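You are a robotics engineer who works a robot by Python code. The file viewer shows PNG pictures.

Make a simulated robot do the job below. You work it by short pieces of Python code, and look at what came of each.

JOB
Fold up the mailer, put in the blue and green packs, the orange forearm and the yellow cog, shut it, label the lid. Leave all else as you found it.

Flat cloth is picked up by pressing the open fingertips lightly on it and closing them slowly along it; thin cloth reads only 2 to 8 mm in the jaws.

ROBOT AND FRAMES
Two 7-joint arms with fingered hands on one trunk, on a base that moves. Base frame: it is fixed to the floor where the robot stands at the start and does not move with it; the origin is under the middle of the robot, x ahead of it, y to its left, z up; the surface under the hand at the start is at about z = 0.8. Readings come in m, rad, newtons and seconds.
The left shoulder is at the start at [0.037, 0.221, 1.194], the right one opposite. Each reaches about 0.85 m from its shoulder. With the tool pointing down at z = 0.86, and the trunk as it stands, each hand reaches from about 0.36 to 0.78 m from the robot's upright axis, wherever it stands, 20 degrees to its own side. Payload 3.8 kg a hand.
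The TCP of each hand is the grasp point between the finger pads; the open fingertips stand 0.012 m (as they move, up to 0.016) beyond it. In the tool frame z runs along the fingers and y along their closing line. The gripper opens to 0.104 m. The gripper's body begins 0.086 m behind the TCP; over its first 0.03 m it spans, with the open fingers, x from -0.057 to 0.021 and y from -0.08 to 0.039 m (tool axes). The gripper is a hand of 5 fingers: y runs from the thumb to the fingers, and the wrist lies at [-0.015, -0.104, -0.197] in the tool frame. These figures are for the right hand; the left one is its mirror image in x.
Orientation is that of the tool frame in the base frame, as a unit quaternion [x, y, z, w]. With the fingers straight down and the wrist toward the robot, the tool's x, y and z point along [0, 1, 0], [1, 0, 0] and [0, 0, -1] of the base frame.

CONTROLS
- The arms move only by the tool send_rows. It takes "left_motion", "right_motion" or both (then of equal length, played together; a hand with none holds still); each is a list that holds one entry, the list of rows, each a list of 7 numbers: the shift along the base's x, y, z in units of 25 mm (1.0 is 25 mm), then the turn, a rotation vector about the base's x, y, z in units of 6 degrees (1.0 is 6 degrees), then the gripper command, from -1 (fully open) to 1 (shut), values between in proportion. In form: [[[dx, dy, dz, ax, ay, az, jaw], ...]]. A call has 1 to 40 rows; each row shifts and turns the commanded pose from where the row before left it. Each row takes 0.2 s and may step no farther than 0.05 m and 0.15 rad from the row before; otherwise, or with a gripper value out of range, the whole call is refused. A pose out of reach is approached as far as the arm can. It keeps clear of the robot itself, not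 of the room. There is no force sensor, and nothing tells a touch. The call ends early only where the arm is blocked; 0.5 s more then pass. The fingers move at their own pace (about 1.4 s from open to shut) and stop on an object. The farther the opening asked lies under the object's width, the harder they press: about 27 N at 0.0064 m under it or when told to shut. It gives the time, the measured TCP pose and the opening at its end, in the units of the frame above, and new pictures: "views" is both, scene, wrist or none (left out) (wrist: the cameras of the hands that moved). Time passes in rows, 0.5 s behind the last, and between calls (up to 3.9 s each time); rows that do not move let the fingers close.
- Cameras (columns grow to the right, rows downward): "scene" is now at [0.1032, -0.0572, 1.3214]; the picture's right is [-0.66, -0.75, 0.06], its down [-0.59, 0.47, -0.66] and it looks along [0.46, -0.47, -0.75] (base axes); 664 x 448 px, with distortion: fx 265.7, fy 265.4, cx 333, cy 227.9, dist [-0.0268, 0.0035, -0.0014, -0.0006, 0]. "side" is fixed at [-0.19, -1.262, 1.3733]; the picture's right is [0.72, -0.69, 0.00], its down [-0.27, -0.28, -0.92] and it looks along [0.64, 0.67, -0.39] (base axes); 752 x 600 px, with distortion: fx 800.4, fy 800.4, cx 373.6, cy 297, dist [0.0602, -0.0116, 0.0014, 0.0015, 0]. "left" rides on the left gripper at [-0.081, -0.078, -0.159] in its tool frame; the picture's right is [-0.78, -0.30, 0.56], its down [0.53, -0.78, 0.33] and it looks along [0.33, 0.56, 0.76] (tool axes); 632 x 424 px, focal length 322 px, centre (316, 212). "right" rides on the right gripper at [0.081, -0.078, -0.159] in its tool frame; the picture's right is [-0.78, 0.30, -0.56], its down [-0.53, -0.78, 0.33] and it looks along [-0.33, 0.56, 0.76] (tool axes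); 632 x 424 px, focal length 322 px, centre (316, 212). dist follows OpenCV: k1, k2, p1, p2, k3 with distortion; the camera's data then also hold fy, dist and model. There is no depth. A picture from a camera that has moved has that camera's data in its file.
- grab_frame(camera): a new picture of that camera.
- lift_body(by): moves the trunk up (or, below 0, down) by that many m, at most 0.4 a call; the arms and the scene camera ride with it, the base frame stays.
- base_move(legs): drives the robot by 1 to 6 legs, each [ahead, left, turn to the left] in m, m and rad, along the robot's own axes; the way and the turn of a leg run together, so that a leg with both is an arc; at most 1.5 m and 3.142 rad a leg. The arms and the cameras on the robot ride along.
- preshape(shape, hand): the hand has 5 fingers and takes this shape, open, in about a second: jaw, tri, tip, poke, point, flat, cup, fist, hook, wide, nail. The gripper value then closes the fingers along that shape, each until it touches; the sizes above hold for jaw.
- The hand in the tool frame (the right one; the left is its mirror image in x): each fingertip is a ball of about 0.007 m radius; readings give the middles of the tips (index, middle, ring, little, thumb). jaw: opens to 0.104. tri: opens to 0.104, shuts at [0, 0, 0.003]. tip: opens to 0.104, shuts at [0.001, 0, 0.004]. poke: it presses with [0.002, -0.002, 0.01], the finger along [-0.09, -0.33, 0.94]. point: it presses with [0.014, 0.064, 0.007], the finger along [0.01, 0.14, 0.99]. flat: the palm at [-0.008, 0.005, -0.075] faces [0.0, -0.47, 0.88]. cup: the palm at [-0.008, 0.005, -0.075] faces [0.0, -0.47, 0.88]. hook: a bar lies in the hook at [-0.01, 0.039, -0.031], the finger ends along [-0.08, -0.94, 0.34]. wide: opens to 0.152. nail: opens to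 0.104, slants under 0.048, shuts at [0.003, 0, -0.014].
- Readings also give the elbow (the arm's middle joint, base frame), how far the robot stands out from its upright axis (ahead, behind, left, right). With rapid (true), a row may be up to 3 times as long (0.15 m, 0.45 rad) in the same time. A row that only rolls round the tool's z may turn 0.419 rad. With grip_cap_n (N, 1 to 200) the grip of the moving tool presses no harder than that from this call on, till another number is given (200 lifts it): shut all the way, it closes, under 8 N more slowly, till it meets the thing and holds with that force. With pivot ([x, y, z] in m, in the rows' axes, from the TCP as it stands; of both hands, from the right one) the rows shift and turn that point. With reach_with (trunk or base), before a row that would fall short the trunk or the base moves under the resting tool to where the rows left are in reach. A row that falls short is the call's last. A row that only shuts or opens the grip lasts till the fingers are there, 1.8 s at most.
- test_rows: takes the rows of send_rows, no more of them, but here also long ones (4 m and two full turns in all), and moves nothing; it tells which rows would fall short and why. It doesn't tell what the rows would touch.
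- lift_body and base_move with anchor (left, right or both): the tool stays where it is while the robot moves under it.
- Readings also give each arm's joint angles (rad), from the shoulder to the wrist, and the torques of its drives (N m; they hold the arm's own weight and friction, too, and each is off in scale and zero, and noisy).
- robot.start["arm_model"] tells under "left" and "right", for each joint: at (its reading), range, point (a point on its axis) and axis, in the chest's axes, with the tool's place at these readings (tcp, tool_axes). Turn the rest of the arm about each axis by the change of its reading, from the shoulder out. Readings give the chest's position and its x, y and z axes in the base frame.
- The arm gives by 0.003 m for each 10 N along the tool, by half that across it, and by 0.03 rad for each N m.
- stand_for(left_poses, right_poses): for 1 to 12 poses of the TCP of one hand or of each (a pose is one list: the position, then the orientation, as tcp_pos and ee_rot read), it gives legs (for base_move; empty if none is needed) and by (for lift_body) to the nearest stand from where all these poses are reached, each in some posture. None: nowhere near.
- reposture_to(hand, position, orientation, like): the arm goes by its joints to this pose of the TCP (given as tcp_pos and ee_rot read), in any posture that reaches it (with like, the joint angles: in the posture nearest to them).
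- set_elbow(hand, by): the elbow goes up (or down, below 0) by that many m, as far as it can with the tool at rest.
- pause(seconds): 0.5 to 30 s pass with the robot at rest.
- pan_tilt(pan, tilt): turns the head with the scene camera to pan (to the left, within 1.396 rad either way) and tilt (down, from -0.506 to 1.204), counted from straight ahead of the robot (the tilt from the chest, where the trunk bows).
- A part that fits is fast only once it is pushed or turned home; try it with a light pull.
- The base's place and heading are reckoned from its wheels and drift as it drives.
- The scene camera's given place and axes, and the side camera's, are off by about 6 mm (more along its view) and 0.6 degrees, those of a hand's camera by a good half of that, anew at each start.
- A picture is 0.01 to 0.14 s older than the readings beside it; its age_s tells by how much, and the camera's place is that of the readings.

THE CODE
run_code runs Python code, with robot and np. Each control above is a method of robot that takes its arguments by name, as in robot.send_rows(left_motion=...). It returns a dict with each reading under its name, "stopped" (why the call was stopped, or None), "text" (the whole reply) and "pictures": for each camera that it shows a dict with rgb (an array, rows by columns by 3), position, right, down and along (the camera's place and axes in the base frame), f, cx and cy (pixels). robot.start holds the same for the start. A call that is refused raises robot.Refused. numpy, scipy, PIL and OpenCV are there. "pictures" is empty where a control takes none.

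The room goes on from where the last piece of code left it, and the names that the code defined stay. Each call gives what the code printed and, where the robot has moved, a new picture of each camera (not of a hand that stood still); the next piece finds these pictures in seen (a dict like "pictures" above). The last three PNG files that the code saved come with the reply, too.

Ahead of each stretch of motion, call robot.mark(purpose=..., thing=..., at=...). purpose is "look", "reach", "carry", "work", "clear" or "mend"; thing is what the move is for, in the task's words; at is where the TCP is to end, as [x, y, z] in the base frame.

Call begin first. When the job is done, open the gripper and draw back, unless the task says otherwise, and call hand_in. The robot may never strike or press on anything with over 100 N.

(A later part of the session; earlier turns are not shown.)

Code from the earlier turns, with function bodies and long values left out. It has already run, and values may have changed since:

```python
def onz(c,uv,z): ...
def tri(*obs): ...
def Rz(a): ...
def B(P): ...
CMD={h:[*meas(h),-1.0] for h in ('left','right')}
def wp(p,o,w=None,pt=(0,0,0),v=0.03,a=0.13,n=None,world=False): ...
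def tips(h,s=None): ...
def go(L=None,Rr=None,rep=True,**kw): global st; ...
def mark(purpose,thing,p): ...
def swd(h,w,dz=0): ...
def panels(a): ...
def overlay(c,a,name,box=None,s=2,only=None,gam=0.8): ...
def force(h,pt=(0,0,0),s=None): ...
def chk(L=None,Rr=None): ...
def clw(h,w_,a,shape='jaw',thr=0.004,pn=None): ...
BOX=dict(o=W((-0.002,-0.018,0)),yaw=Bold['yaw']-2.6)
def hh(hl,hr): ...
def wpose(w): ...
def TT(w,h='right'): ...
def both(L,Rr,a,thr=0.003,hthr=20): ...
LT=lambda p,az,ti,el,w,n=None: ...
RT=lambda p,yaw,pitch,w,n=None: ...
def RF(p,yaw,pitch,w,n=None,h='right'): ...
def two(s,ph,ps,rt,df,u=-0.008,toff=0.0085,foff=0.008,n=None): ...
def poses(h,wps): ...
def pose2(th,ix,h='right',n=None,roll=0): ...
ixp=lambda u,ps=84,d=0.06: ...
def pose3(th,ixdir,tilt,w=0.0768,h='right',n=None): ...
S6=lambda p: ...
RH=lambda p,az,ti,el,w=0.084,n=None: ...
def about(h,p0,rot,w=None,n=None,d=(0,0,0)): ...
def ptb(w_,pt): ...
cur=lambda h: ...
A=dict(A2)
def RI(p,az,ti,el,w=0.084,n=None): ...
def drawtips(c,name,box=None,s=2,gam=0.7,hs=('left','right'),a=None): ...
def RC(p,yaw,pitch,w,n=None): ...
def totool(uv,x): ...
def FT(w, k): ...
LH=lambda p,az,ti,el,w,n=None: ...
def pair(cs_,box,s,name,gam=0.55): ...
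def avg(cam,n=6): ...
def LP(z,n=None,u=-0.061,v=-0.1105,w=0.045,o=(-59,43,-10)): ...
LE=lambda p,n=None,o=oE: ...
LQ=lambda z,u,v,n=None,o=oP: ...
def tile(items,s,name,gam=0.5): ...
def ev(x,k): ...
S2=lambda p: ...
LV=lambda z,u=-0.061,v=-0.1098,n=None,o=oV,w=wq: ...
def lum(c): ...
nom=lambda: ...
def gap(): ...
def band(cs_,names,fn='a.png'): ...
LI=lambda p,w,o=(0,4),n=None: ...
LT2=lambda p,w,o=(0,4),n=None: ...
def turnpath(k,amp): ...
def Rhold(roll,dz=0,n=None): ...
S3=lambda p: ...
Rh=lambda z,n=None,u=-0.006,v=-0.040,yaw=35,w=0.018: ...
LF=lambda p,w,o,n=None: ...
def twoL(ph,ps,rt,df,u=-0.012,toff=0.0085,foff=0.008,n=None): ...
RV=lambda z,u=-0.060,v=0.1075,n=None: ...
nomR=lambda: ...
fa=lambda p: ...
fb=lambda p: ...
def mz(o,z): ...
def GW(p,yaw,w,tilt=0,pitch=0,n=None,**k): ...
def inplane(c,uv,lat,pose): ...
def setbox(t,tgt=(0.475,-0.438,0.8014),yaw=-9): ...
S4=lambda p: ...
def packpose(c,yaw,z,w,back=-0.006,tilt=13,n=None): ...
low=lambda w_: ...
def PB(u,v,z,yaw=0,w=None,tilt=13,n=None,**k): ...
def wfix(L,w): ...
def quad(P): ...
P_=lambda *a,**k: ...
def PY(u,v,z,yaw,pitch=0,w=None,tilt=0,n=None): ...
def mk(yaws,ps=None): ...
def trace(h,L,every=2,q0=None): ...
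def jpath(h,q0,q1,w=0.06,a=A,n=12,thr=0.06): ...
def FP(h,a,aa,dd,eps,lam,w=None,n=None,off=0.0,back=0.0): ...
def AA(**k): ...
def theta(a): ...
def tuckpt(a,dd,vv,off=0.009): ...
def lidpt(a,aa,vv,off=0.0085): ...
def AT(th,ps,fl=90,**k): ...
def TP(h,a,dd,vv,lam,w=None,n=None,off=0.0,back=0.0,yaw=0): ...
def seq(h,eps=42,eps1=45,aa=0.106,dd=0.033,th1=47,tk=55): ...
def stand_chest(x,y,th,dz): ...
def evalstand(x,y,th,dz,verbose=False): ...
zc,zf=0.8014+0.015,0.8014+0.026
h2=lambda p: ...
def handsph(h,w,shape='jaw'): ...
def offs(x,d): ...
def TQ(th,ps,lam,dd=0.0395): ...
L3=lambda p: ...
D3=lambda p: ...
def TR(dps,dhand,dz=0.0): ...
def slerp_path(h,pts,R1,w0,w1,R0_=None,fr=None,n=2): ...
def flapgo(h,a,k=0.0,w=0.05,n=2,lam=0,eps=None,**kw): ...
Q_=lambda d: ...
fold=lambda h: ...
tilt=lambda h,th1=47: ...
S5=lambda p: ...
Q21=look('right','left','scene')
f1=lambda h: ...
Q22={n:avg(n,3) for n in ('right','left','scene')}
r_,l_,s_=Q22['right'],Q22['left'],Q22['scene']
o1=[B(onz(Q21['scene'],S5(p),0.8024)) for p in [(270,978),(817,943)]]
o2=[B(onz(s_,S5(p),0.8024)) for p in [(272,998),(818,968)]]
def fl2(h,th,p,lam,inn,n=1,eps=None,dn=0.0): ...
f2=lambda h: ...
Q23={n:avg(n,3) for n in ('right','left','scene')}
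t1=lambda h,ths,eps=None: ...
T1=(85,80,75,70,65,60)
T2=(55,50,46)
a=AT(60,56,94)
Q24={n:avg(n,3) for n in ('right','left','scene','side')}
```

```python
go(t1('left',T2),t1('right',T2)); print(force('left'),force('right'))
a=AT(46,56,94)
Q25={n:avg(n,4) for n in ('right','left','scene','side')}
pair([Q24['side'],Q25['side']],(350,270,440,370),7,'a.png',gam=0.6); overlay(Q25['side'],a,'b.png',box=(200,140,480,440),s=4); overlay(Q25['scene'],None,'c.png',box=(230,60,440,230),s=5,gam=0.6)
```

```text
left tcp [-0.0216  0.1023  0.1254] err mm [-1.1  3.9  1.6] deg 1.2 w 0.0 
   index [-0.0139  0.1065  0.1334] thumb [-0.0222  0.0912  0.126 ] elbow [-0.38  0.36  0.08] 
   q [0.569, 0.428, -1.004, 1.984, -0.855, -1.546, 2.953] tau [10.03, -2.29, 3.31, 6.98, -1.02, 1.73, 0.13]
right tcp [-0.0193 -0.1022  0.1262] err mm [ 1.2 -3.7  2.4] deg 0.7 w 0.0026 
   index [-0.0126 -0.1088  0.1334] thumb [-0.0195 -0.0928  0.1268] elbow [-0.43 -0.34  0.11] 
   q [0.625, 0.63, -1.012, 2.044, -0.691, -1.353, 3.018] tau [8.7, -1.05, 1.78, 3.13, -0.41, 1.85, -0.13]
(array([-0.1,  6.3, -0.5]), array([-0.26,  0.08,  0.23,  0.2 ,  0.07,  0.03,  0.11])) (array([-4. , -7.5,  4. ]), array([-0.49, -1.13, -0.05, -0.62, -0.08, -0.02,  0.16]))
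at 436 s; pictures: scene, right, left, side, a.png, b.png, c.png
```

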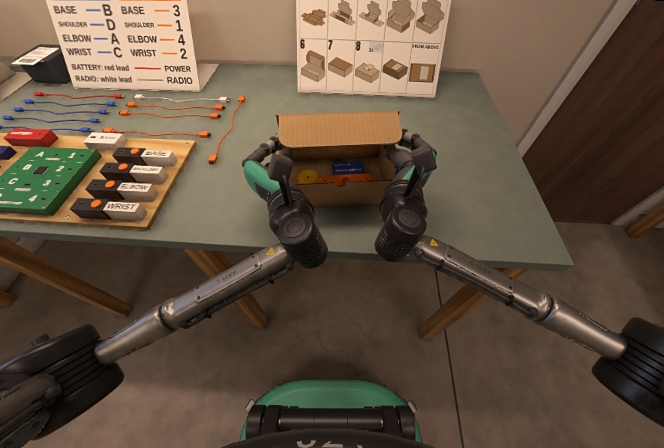

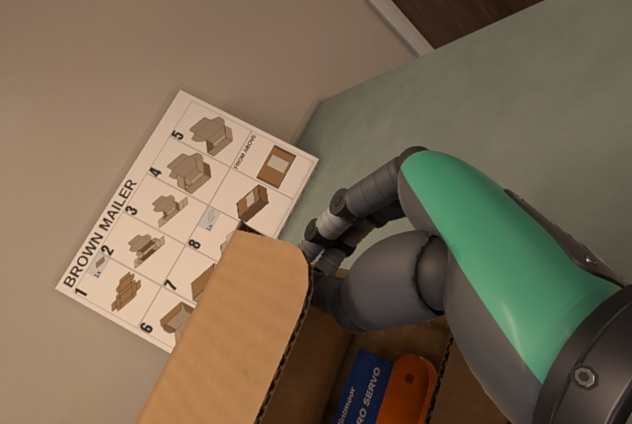

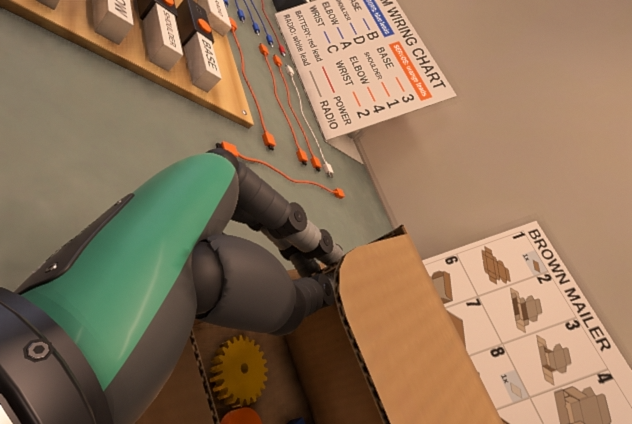

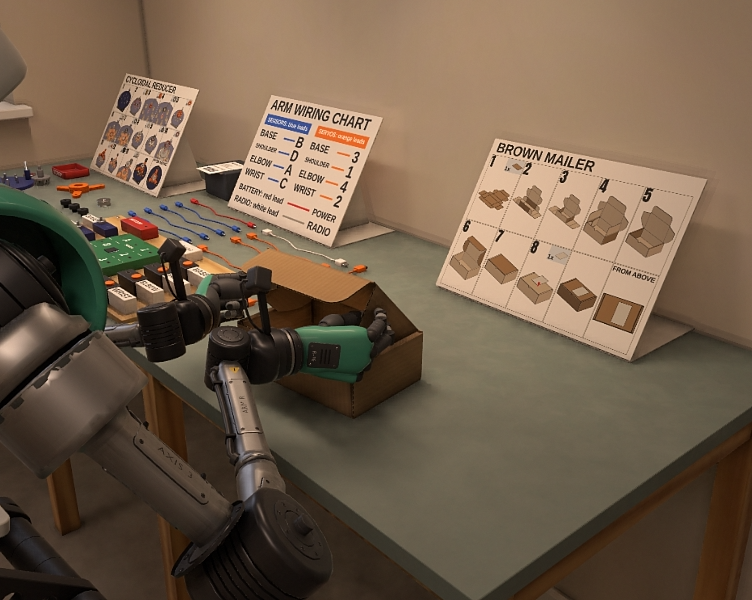

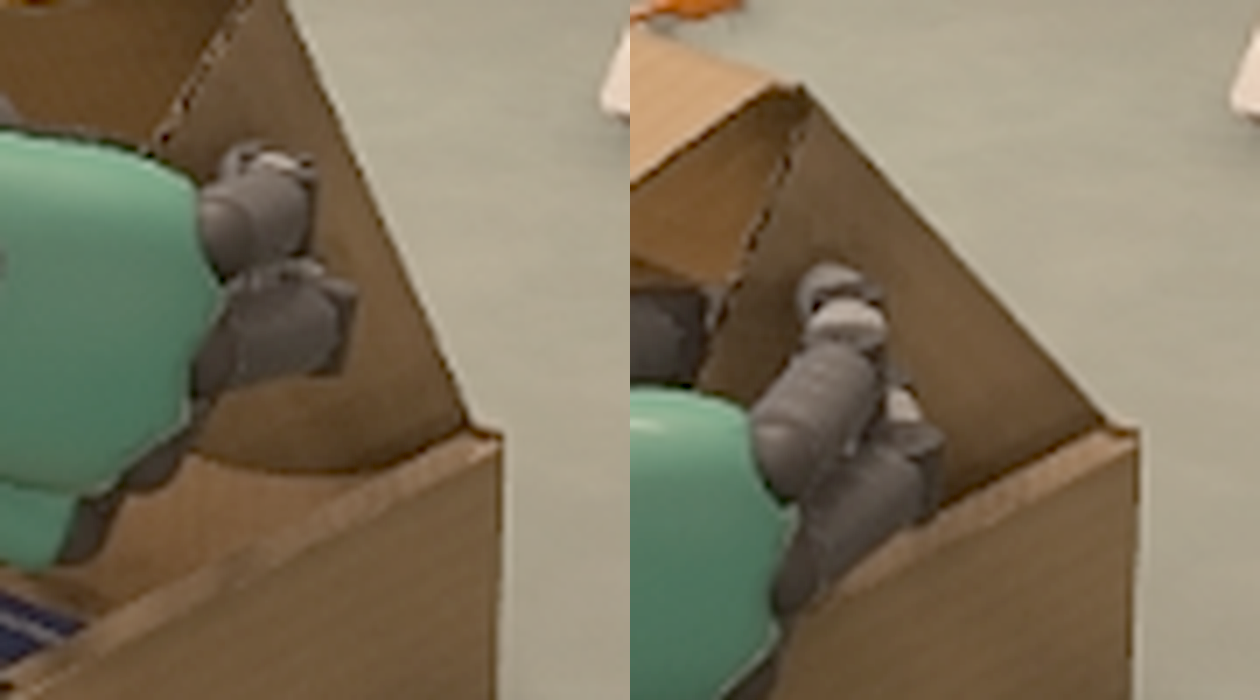

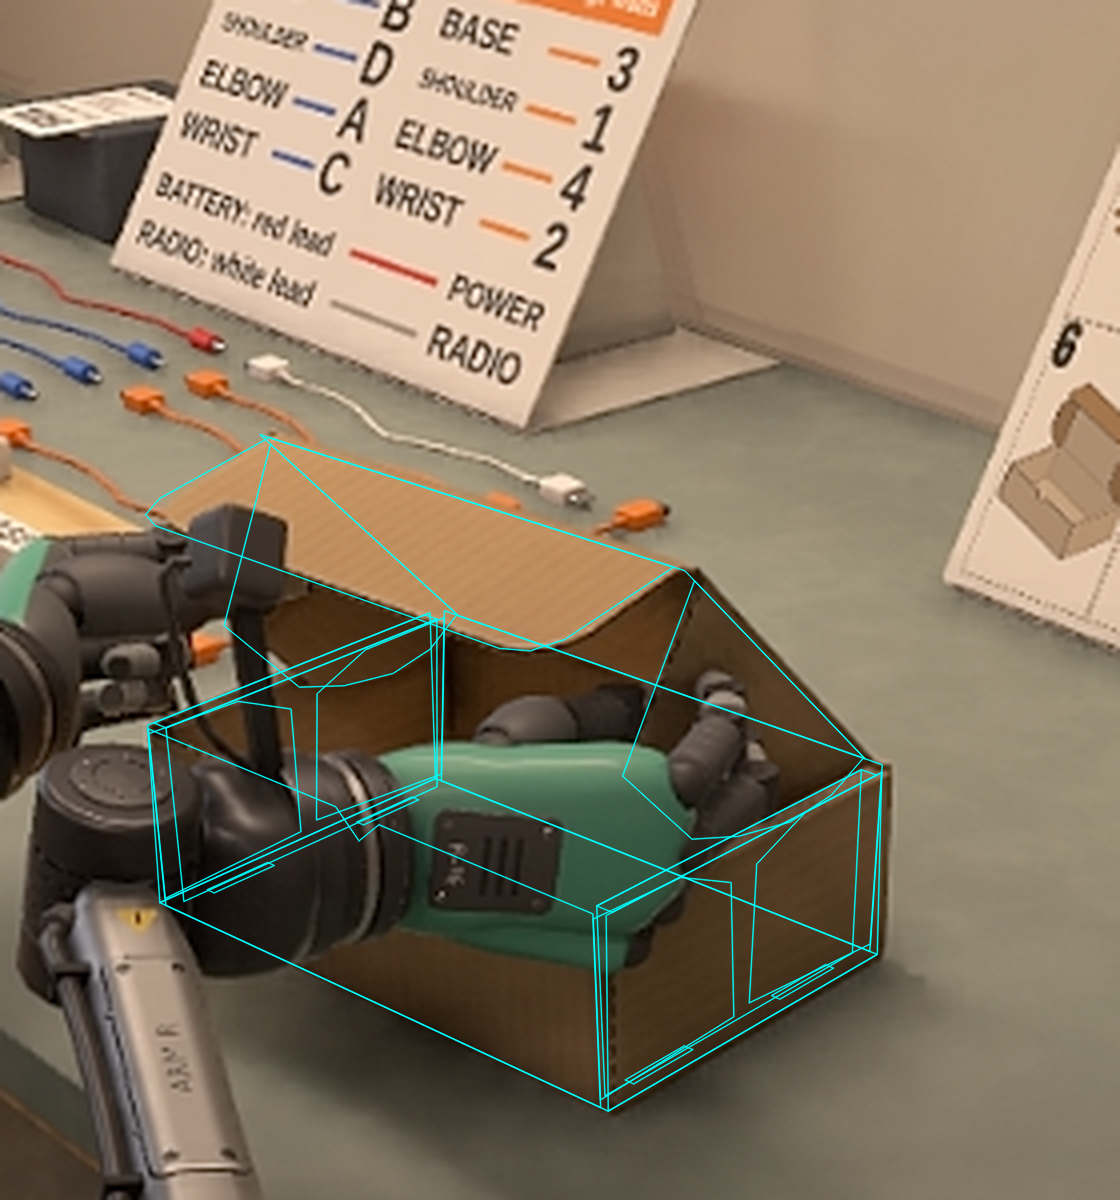

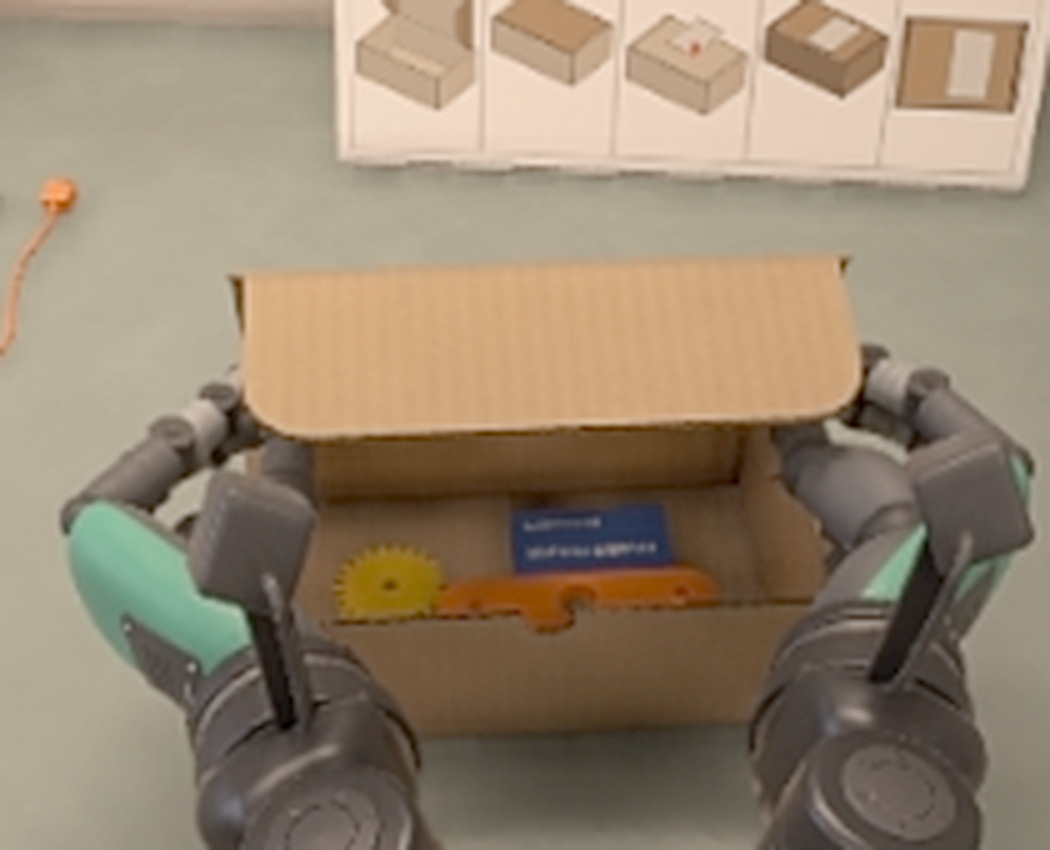

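```python
BOX['o']=BOX['o']+Rz(BOX['yaw'])@np.array([0.0015,-0.0005,0])
a46=AT(46,56,91)
def CG(th,ps,dd,aa,vv=0.0,to=0.009,lo=0.0085,n=1):
    a=AT(th,ps,90); t=tuckpt(a,dd,vv,to); f=lidpt(a,aa,vv,lo); d=f-t; L_=np.linalg.norm(d); w=L_-0.015
    pit=np.degrees(np.arctan2(d[2],d[0]))+np.degrees(0.001/L_)
    x=wp(t,(0,pit),w,pt=TT(w),n=n); x['info']=(round(pit),round(w,3)); return x
c0=CG(46,56,0.05,0.12,to=0.012,lo=0.012,n=2); print(c0['info'],B(wpose(c0)[0]))
Pc=B(wpose(c0)[0]); wc=c0['info'][1]
RL=CMD['left'][1].copy(); PL=B(CMD['left'][0])
relL=[wp(PL+[0,0.006,0.002],RL,0.03,n=1),wp(PL+[-0.035,0.014,0.005],RL,0.032,n=2),wp(PL+[-0.075,0.024,0.012],RL,0.034,n=2)]
Lp=slerp_path('left',[(-0.118,0.125,0.17),(-0.112,0.10,0.215),(-0.085,0.06,0.235),(Pc[0]-0.012,0.015,0.228)],c0['R'],0.034,wc,fr=[0.2,0.45,0.72,0.95],n=3)+[c0]
hold=fl2('right',46,91,-18,0.0005,dn=0.001,n=1)
both(relL+Lp,[hold],a46,thr=0.012,hthr=50)
print([swd('left',x) for x in relL+Lp]); chk(relL+Lp,[hold]); trace('left',relL+Lp,every=3)
for args in ((46,70,0.048,0.117),(46,85,0.046,0.113),(45,98,0.045,0.11),(42,106,0.044,0.108),(34,106,0.04,0.108),(27,106,0.034,0.11),(22,103,0.026,0.112)):
    x=CG(*args); print(args,x['info'],B(wpose(x)[0]).round(3),{k[0]+':'+k[1]:v for k,v in clw('left',x,AT(args[0],args[1],90),thr=0.008).items()}, panels(AT(args[0],args[1],90))['tuck'][3].round(4))
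```

```text
(-8, np.float64(0.063)) [-0.0333 -0.      0.1796]
0  L {'F:little': 9, 'eFL:little': 10, 'flL:middle_tip': 11, 'oL:little': 7, 'sL:little': 7, 'iL:little': 9} R {'F:little': 10, 'eFR:little': 10, 'flR:index': 9, 'flR:index_tip': -2, 'flR:middle_tip': -2, 'flR:middle': 8, 'flR:thumb': 1, 'flR:thumb_tip': -1, 'oR:little': 8, 'sR:little': 8, 'iR:little': 10}
1  L {'flL:thumb_tip': 10} R {'F:little': 10, 'eFR:little': 10, 'flR:index': 9, 'flR:index_tip': -2, 'flR:middle_tip': -2, 'flR:middle': 8, 'flR:thumb': 1, 'flR:thumb_tip': -1, 'oR:little': 8, 'sR:little': 8, 'iR:little': 10}
2  L {} R {'F:little': 10, 'eFR:little': 10, 'flR:index': 9, 'flR:index_tip': -2, 'flR:middle_tip': -2, 'flR:middle': 8, 'flR:thumb': 1, 'flR:thumb_tip': -1, 'oR:little': 8, 'sR:little': 8, 'iR:little': 10}
3  L {} R {'F:little': 10, 'eFR:little': 10, 'flR:index': 9, 'flR:index_tip': -2, 'flR:middle_tip': -2, 'flR:middle': 8, 'flR:thumb': 1, 'flR:thumb_tip': -1, 'oR:little': 8, 'sR:little': 8, 'iR:little': 10}
4  L {} R {'F:little': 10, 'eFR:little': 10, 'flR:index': 9, 'flR:index_tip': -2, 'flR:middle_tip': -2, 'flR:middle': 8, 'flR:thumb': 1, 'flR:thumb_tip': -1, 'oR:little': 8, 'sR:little': 8, 'iR:little': 10}
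5  L {} R {'F:little': 10, 'eFR:little': 10, 'flR:index': 9, 'flR:index_tip': -2, 'flR:middle_tip': -2, 'flR:middle': 8, 'flR:thumb': 1, 'flR:thumb_tip': -1, 'oR:little': 8, 'sR:little': 8, 'iR:little': 10}
6  L {} R {'F:little': 10, 'eFR:little': 10, 'flR:index': 9, 'flR:index_tip': -2, 'flR:middle_tip': -2, 'flR:middle': 8, 'flR:thumb': 1, 'flR:thumb_tip': -1, 'oR:little': 8, 'sR:little': 8, 'iR:little': 10}
7  L {} R {'F:little': 10, 'eFR:little': 10, 'flR:index': 9, 'flR:index_tip': -2, 'flR:middle_tip': -2, 'flR:middle': 8, 'flR:thumb': 1, 'flR:thumb_tip': -1, 'oR:little': 8, 'sR:little': 8, 'iR:little': 10}
8  L {} R {'F:little': 10, 'eFR:little': 10, 'flR:index': 9, 'flR:index_tip': -2, 'flR:middle_tip': -2, 'flR:middle': 8, 'flR:thumb': 1, 'flR:thumb_tip': -1, 'oR:little': 8, 'sR:little': 8, 'iR:little': 10}
9  L {} R {'F:little': 10, 'eFR:little': 10, 'flR:index': 9, 'flR:index_tip': -2, 'flR:middle_tip': -2, 'flR:middle': 8, 'flR:thumb': 1, 'flR:thumb_tip': -1, 'oR:little': 8, 'sR:little': 8, 'iR:little': 10}
10  L {} R {'F:little': 10, 'eFR:little': 10, 'flR:index': 9, 'flR:index_tip': -2, 'flR:middle_tip': -2, 'flR:middle': 8, 'flR:thumb': 1, 'flR:thumb_tip': -1, 'oR:little': 8, 'sR:little': 8, 'iR:little': 10}
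11  L {} R {'F:little': 10, 'eFR:little': 10, 'flR:index': 9, 'flR:index_tip': -2, 'flR:middle_tip': -2, 'flR:middle': 8, 'flR:thumb': 1, 'flR:thumb_tip': -1, 'oR:little': 8, 'sR:little': 8, 'iR:little': 10}
12  L {} R {'F:little': 10, 'eFR:little': 10, 'flR:index': 9, 'flR:index_tip': -2, 'flR:middle_tip': -2, 'flR:middle': 8, 'flR:thumb': 1, 'flR:thumb_tip': -1, 'oR:little': 8, 'sR:little': 8, 'iR:little': 10}
13  L {} R {'F:little': 10, 'eFR:little': 10, 'flR:index': 9, 'flR:index_tip': -2, 'flR:middle_tip': -2, 'flR:middle': 8, 'flR:thumb': 1, 'flR:thumb_tip': -1, 'oR:little': 8, 'sR:little': 8, 'iR:little': 10}
14  L {} R {'F:little': 10, 'eFR:little': 10, 'flR:index': 9, 'flR:index_tip': -2, 'flR:middle_tip': -2, 'flR:middle': 8, 'flR:thumb': 1, 'flR:thumb_tip': -1, 'oR:little': 8, 'sR:little': 8, 'iR:little': 10}
15  L {} R {'F:little': 10, 'eFR:little': 10, 'flR:index': 9, 'flR:index_tip': -2, 'flR:middle_tip': -2, 'flR:middle': 8, 'flR:thumb': 1, 'flR:thumb_tip': -1, 'oR:little': 8, 'sR:little': 8, 'iR:little': 10}
16  L {} R {'F:little': 10, 'eFR:little': 10, 'flR:index': 9, 'flR:index_tip': -2, 'flR:middle_tip': -2, 'flR:middle': 8, 'flR:thumb': 1, 'flR:thumb_tip': -1, 'oR:little': 8, 'sR:little': 8, 'iR:little': 10}
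17  L {} R {'F:little': 10, 'eFR:little': 10, 'flR:index': 9, 'flR:index_tip': -2, 'flR:middle_tip': -2, 'flR:middle': 8, 'flR:thumb': 1, 'flR:thumb_tip': -1, 'oR:little': 8, 'sR:little': 8, 'iR:little': 10}
18  L {} R {'F:little': 10, 'eFR:little': 10, 'flR:index': 9, 'flR:index_tip': -2, 'flR:middle_tip': -2, 'flR:middle': 8, 'flR:thumb': 1, 'flR:thumb_tip': -1, 'oR:little': 8, 'sR:little': 8, 'iR:little': 10}
19  L {} R {'F:little': 10, 'eFR:little': 10, 'flR:index': 9, 'flR:index_tip': -2, 'flR:middle_tip': -2, 'flR:middle': 8, 'flR:thumb': 1, 'flR:thumb_tip': -1, 'oR:little': 8, 'sR:little': 8, 'iR:little': 10}
20  L {} R {'F:little': 10, 'eFR:little': 10, 'flR:index': 9, 'flR:index_tip': -2, 'flR:middle_tip': -2, 'flR:middle': 8, 'flR:thumb': 1, 'flR:thumb_tip': -1, 'oR:little': 8, 'sR:little': 8, 'iR:little': 10}
21  L {'lid:middle_tip': 3, 'lid:index_tip': 4, 'tuck:thumb_tip': 4} R {'F:little': 10, 'eFR:little': 10, 'flR:index': 9, 'flR:index_tip': -2, 'flR:middle_tip': -2, 'flR:middle': 8, 'flR:thumb': 1, 'flR:thumb_tip': -1, 'oR:little': 8, 'sR:little': 8, 'iR:little': 10}
[0.387, 0.358, 0.323, 0.248, 0.245, 0.339, 0.458, 0.482]
22 rows: left hand would fall short: row 9, 10, 11, 12 (row 9: joint 4 at its end (1 is at the shoulder); short by 0.011 m and 0.105 rad; another posture of the arm reaches the last pose; with reach_with the robot looks for a place from which the rows are in reach)
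left 
0 [ 0.57  0.45 -1.    2.   -0.84 -1.53  2.94] 0.0001 elbow [ 0.09 -0.12  0.88]
3 [ 0.47  0.53 -1.04  2.18 -0.9  -1.62  2.93] 0.0 elbow [ 0.06 -0.1   0.88]
6 [ 0.47  0.68 -1.01  2.44 -0.72 -1.64  2.64] 0.0 elbow [ 0.06 -0.06  0.9 ]
9 [ 0.47  0.44 -0.75  2.47 -0.46 -1.67  1.97] 0.0227 elbow [ 0.07 -0.12  0.88]
12 [ 0.48  0.05 -0.47  2.47 -0.28 -1.8   1.2 ] 0.0 elbow [ 0.09 -0.23  0.86]
15 [ 0.68 -0.36 -0.33  2.19 -0.43 -1.97  0.59] 0.0004 elbow [ 0.13 -0.34  0.91]
18 [ 0.86 -0.36 -0.31  1.87 -0.34 -1.97  0.44] 0.0181 elbow [ 0.17 -0.34  0.94]
21 [ 0.95 -0.36 -0.33  1.57 -0.29 -1.97  0.39] 0.0029 elbow [ 0.18 -0.34  0.96]
end [ 0.95 -0.36 -0.33  1.57 -0.29 -1.97  0.39] 0.0029
(46, 70, 0.048, 0.117) (-1, np.float64(0.057)) [-0.032  0.     0.17 ] {'lid:middle_tip': 0, 'lid:index_tip': 1, 'tuck:thumb_tip': 0} [-0.0843 -0.085   0.1514]
(46, 85, 0.046, 0.113) (5, np.float64(0.054)) [-0.028  0.     0.163] {'lid:middle_tip': 0, 'lid:index_tip': 1, 'tuck:thumb_tip': 0} [-0.0749 -0.085   0.136 ]
(45, 98, 0.045, 0.11) (12, np.float64(0.051)) [-0.025  0.     0.157] {'lid:middle_tip': 0, 'lid:index_tip': 1, 'tuck:thumb_tip': 0} [-0.0646 -0.085   0.1226]
(42, 106, 0.044, 0.108) (18, np.float64(0.047)) [-0.026 -0.     0.149] {'lid:middle_tip': 0, 'lid:index_tip': 1, 'tuck:thumb_tip': 0} [-0.0585 -0.085   0.1102]
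(34, 106, 0.04, 0.108) (23, np.float64(0.045)) [-0.035  0.     0.135] {'lid:middle_tip': 0, 'lid:index_tip': 1, 'tuck:thumb_tip': 0} [-0.0619 -0.085   0.0907]
(27, 106, 0.034, 0.11) (27, np.float64(0.04)) [-0.041 -0.     0.125] {'lid:middle_tip': 0, 'lid:index_tip': 1, 'tuck:thumb_tip': 0} [-0.0627 -0.085   0.0735]
(22, 103, 0.026, 0.112) (25, np.float64(0.035)) [-0.046  0.     0.119] {'lid:middle_tip': 0, 'lid:index_tip': 1, 'tuck:thumb_tip': 0} [-0.0655 -0.085   0.0616]
at 436 s; pictures: scene, side
```

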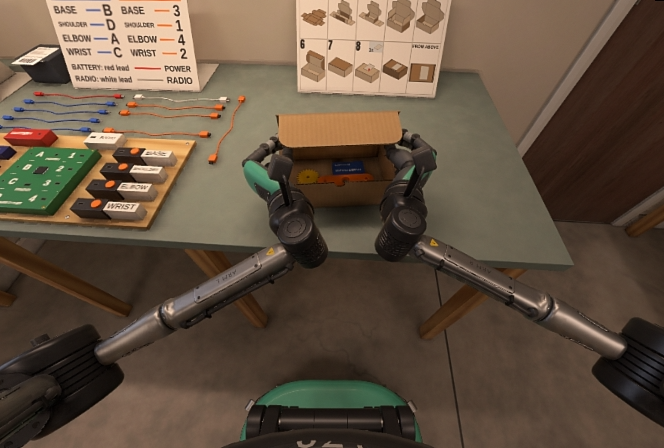

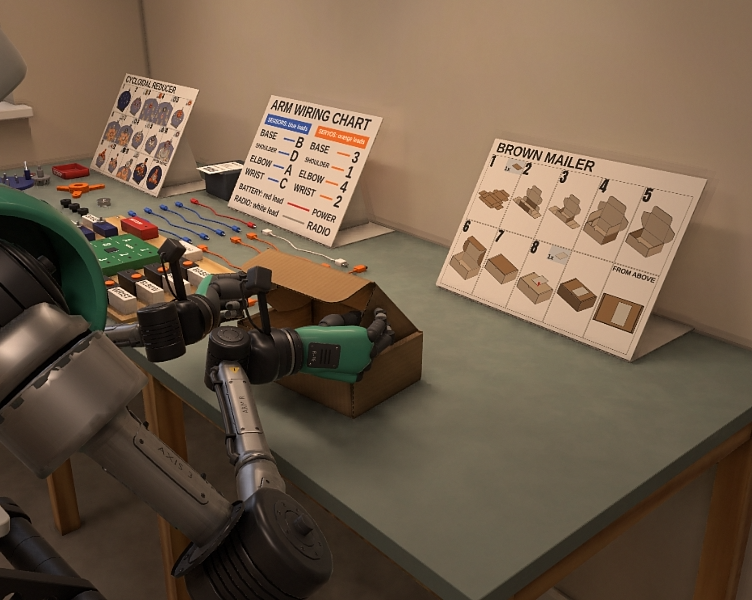

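```python
t=tuckpt(AT(46,56,90),0.05,0.0,0.012); c0=wp(t,(0,0),0.066,pt=TT(0.066),n=2); Pc=B(wpose(c0)[0]); wc=0.066; print(Pc)
relL=[wp(PL+[0,0.006,0.002],RL,0.03,n=1),wp(PL+[-0.03,0.014,0.004],RL,0.032,n=1),wp(PL+[-0.058,0.03,0.008],RL,0.034,n=2)]
Lp=slerp_path('left',[(-0.078,0.175,0.15),(-0.05,0.185,0.19),(-0.03,0.13,0.225),(-0.03,0.05,0.228),(Pc[0],0.005,0.212)],c0['R'],0.034,wc,fr=[0.18,0.42,0.66,0.88,1.0],n=3)+[c0]
both(relL+Lp,None,a46,thr=0.012,hthr=50)
print([swd('left',x) for x in relL+Lp]); chk(relL+Lp,[hold]); trace('left',relL+Lp,every=3)
```

```text
[-0.0316  0.      0.1853]
0 (49, 'wrist', 'wrist') L {'F:little': 9, 'eFL:little': 10, 'flL:middle_tip': 11, 'oL:little': 7, 'sL:little': 7, 'iL:little': 9} R {}
22  L {'tuck:thumb_tip': 4} R {}
[0.387, 0.361, 0.333, 0.271, 0.27, 0.332, 0.411, 0.459, 0.458]
23 rows: ok
0 [ 0.57  0.45 -1.    2.   -0.84 -1.53  2.94] 0.0001 elbow [ 0.09 -0.12  0.88]
3 [ 0.46  0.57 -1.03  2.21 -0.9  -1.62  2.94] 0.0 elbow [ 0.06 -0.09  0.89]
6 [ 0.47  0.91 -0.88  2.44 -0.52 -1.48  2.69] 0.0 elbow [ 0.04 -0.01  0.95]
9 [ 0.65  1.05 -0.75  2.47 -0.04 -1.38  2.32] 0.0 elbow [0.06 0.02 1.  ]
12 [ 0.93  0.95 -0.76  2.35  0.35 -1.46  1.88] 0.0 elbow [ 0.11 -0.    1.01]
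15 [ 1.23  0.69 -0.87  2.13  0.57 -1.66  1.5 ] 0.0 elbow [ 0.19 -0.06  1.03]
18 [ 1.43  0.41 -1.01  1.83  0.68 -1.78  1.25] 0.0 elbow [ 0.24 -0.13  1.06]
21 [ 1.47  0.29 -1.09  1.68  0.7  -1.79  1.15] 0.0002 elbow [ 0.25 -0.17  1.07]
end [ 1.45  0.29 -1.1   1.69  0.68 -1.77  1.16] 0.0002
at 436 s; pictures: scene, side
```

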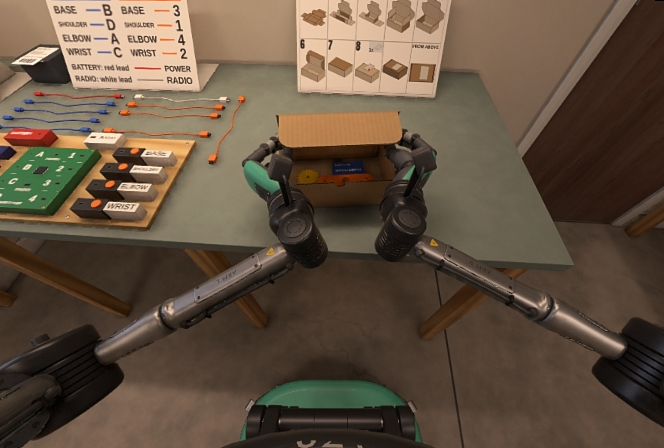

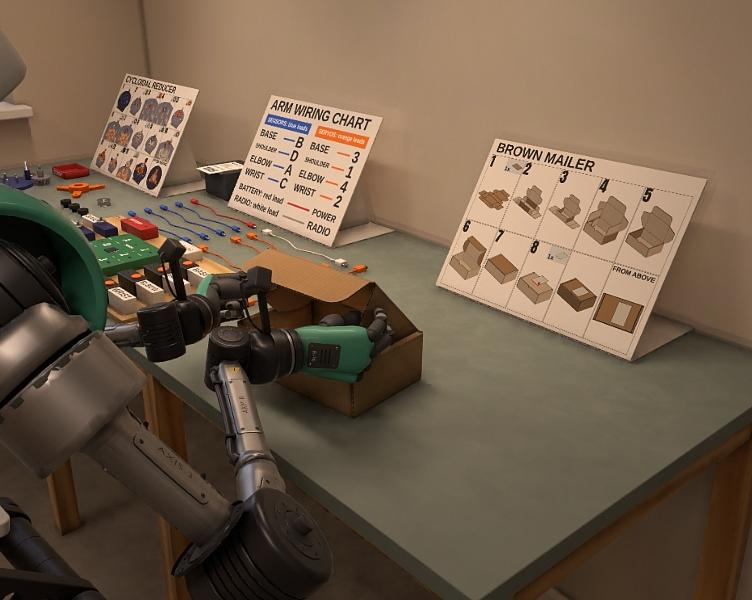

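```python
mark('clear','left lid flap',relL[-1])
go(relL,[hold]); print(force('right'))
Q26={n:avg(n,3) for n in ('left','scene','side')}
overlay(Q26['side'],a46,'b.png',box=(200,140,480,440),s=4); drawtips(Q26['left'],'a.png',hs=('left',),a=a46)
```

```text
left tcp [-0.0797  0.1278  0.1326] err mm [ 0.3 -1.1  0.8] deg 0.7 w 0.0363 
   index [-0.0663  0.1492  0.1387] thumb [-0.089   0.0938  0.137 ] elbow [-0.43  0.38  0.07] 
   q [0.363, 0.503, -0.944, 2.206, -0.963, -1.553, 2.887] tau [6.73, 2.72, 5.98, 6.54, -1.68, -0.83, 0.42]
right tcp [-0.0226 -0.1018  0.128 ] err mm [-0.9  3.4  3.1] deg 0.6 w 0.0001 
   index [-0.0187 -0.104   0.1359] thumb [-0.0227 -0.0881  0.1278] elbow [-0.44 -0.32  0.11] 
   q [0.581, 0.6, -0.972, 2.039, -0.74, -1.344, 2.932] tau [9.89, 5.27, 5.41, 0.92, -1.1, -1.57, 0.04]
(array([0.6, 7.4, 2.9]), array([ 1.01, -0.51, -0.67, -0.27,  0.01, -0.11,  0.04]))
at 437 s; pictures: scene, right, left, side, b.png, a.png
```

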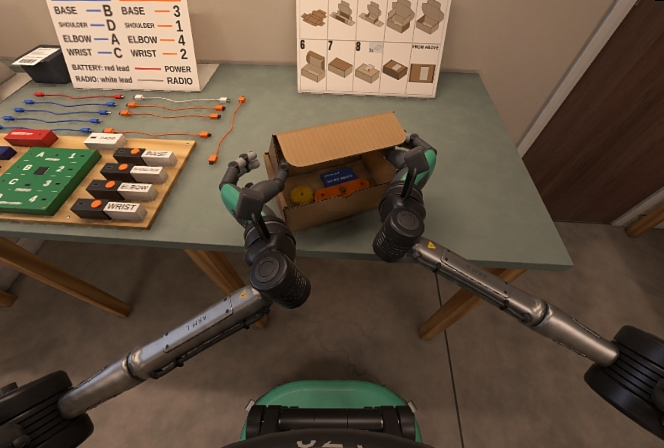

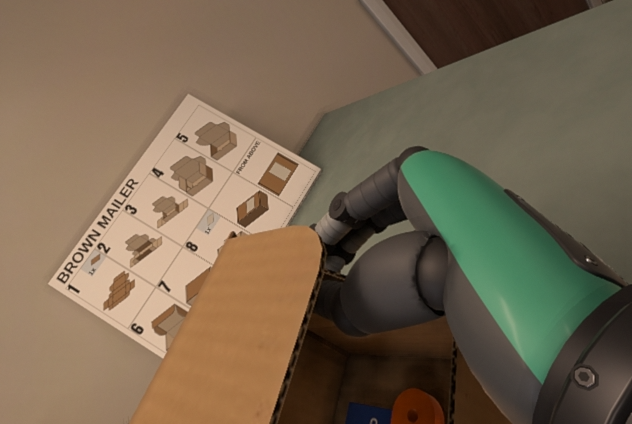

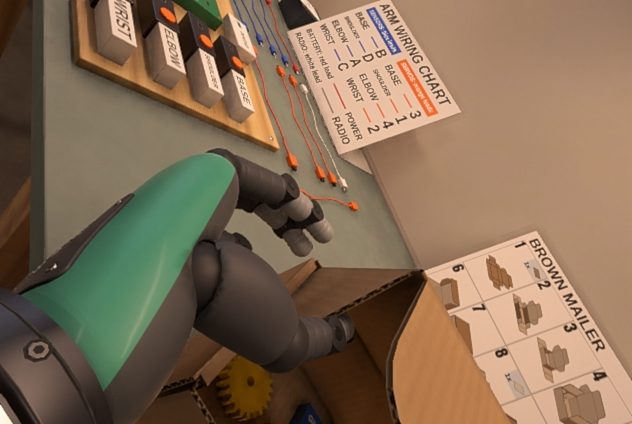

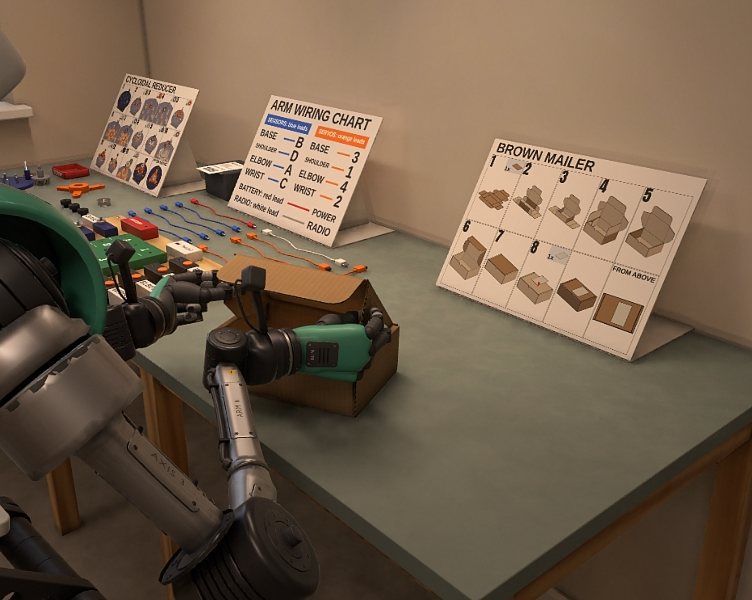

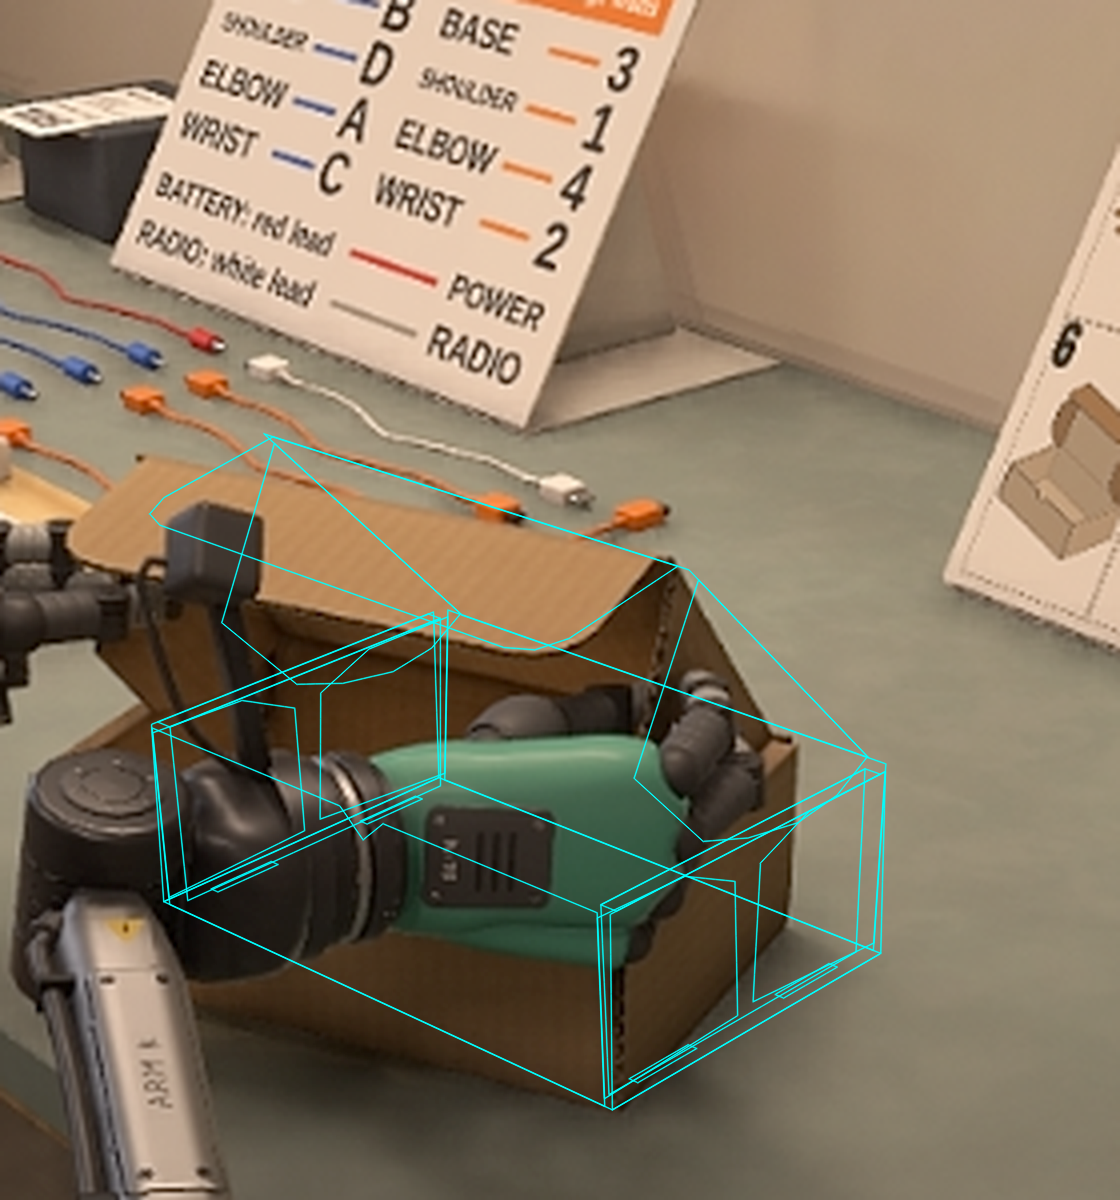

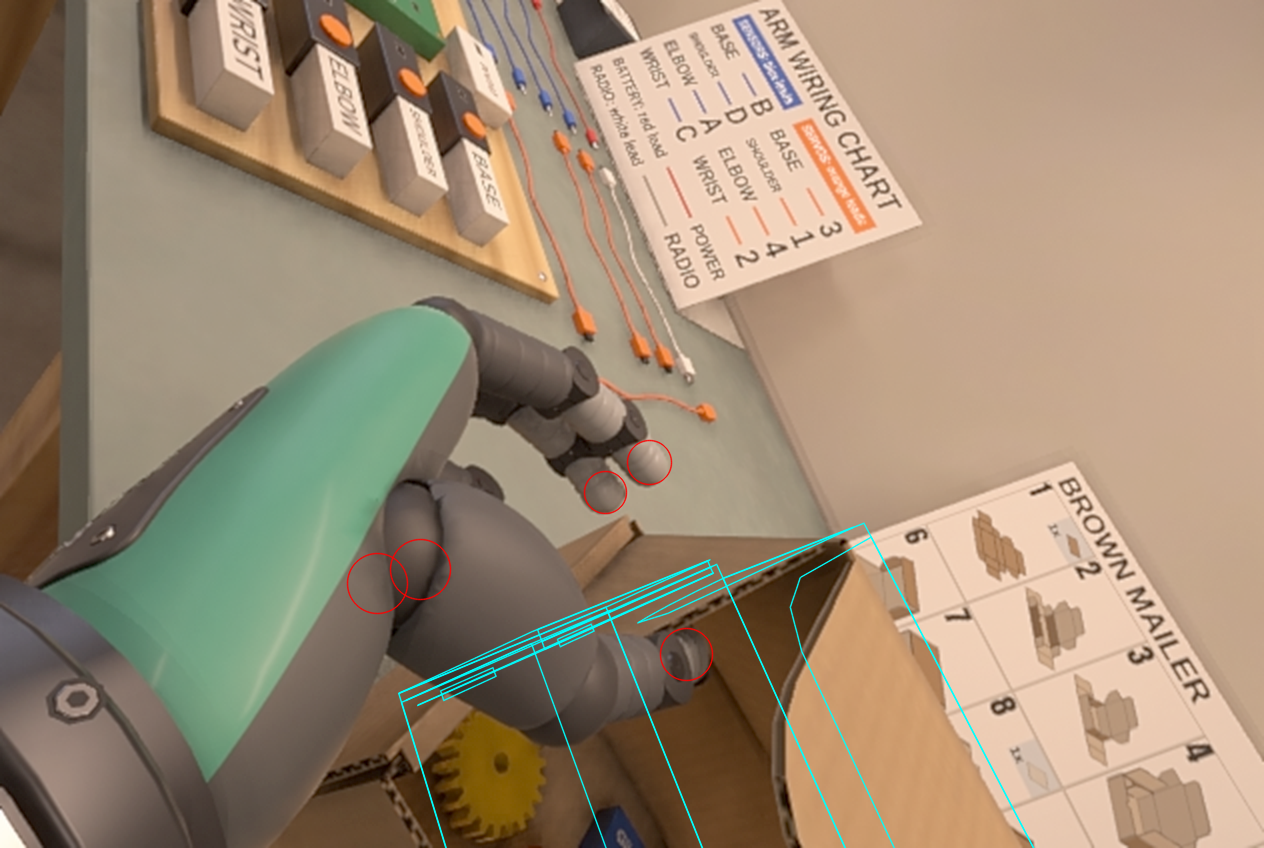

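```python
print(force('left'),force('right'))
Q26['right']=avg('right',3)
overlay(Q26['scene'],None,'a.png',box=(210,90,450,250),s=5,gam=0.6); overlay(Q26['left'],None,'b.png',box=(150,230,450,424),s=4,gam=0.55); overlay(Q26['right'],None,'c.png',box=(150,190,480,424),s=4,gam=0.55)
```

```text
(array([ 3.9, -5.6, -0.7]), array([0.01, 0.35, 0.21, 0.45, 0.16, 0.02, 0.19])) (array([0.6, 7.4, 2.9]), array([ 1.01, -0.51, -0.67, -0.27,  0.01, -0.11,  0.04]))
at 437 s; pictures: a.png, b.png, c.png
```

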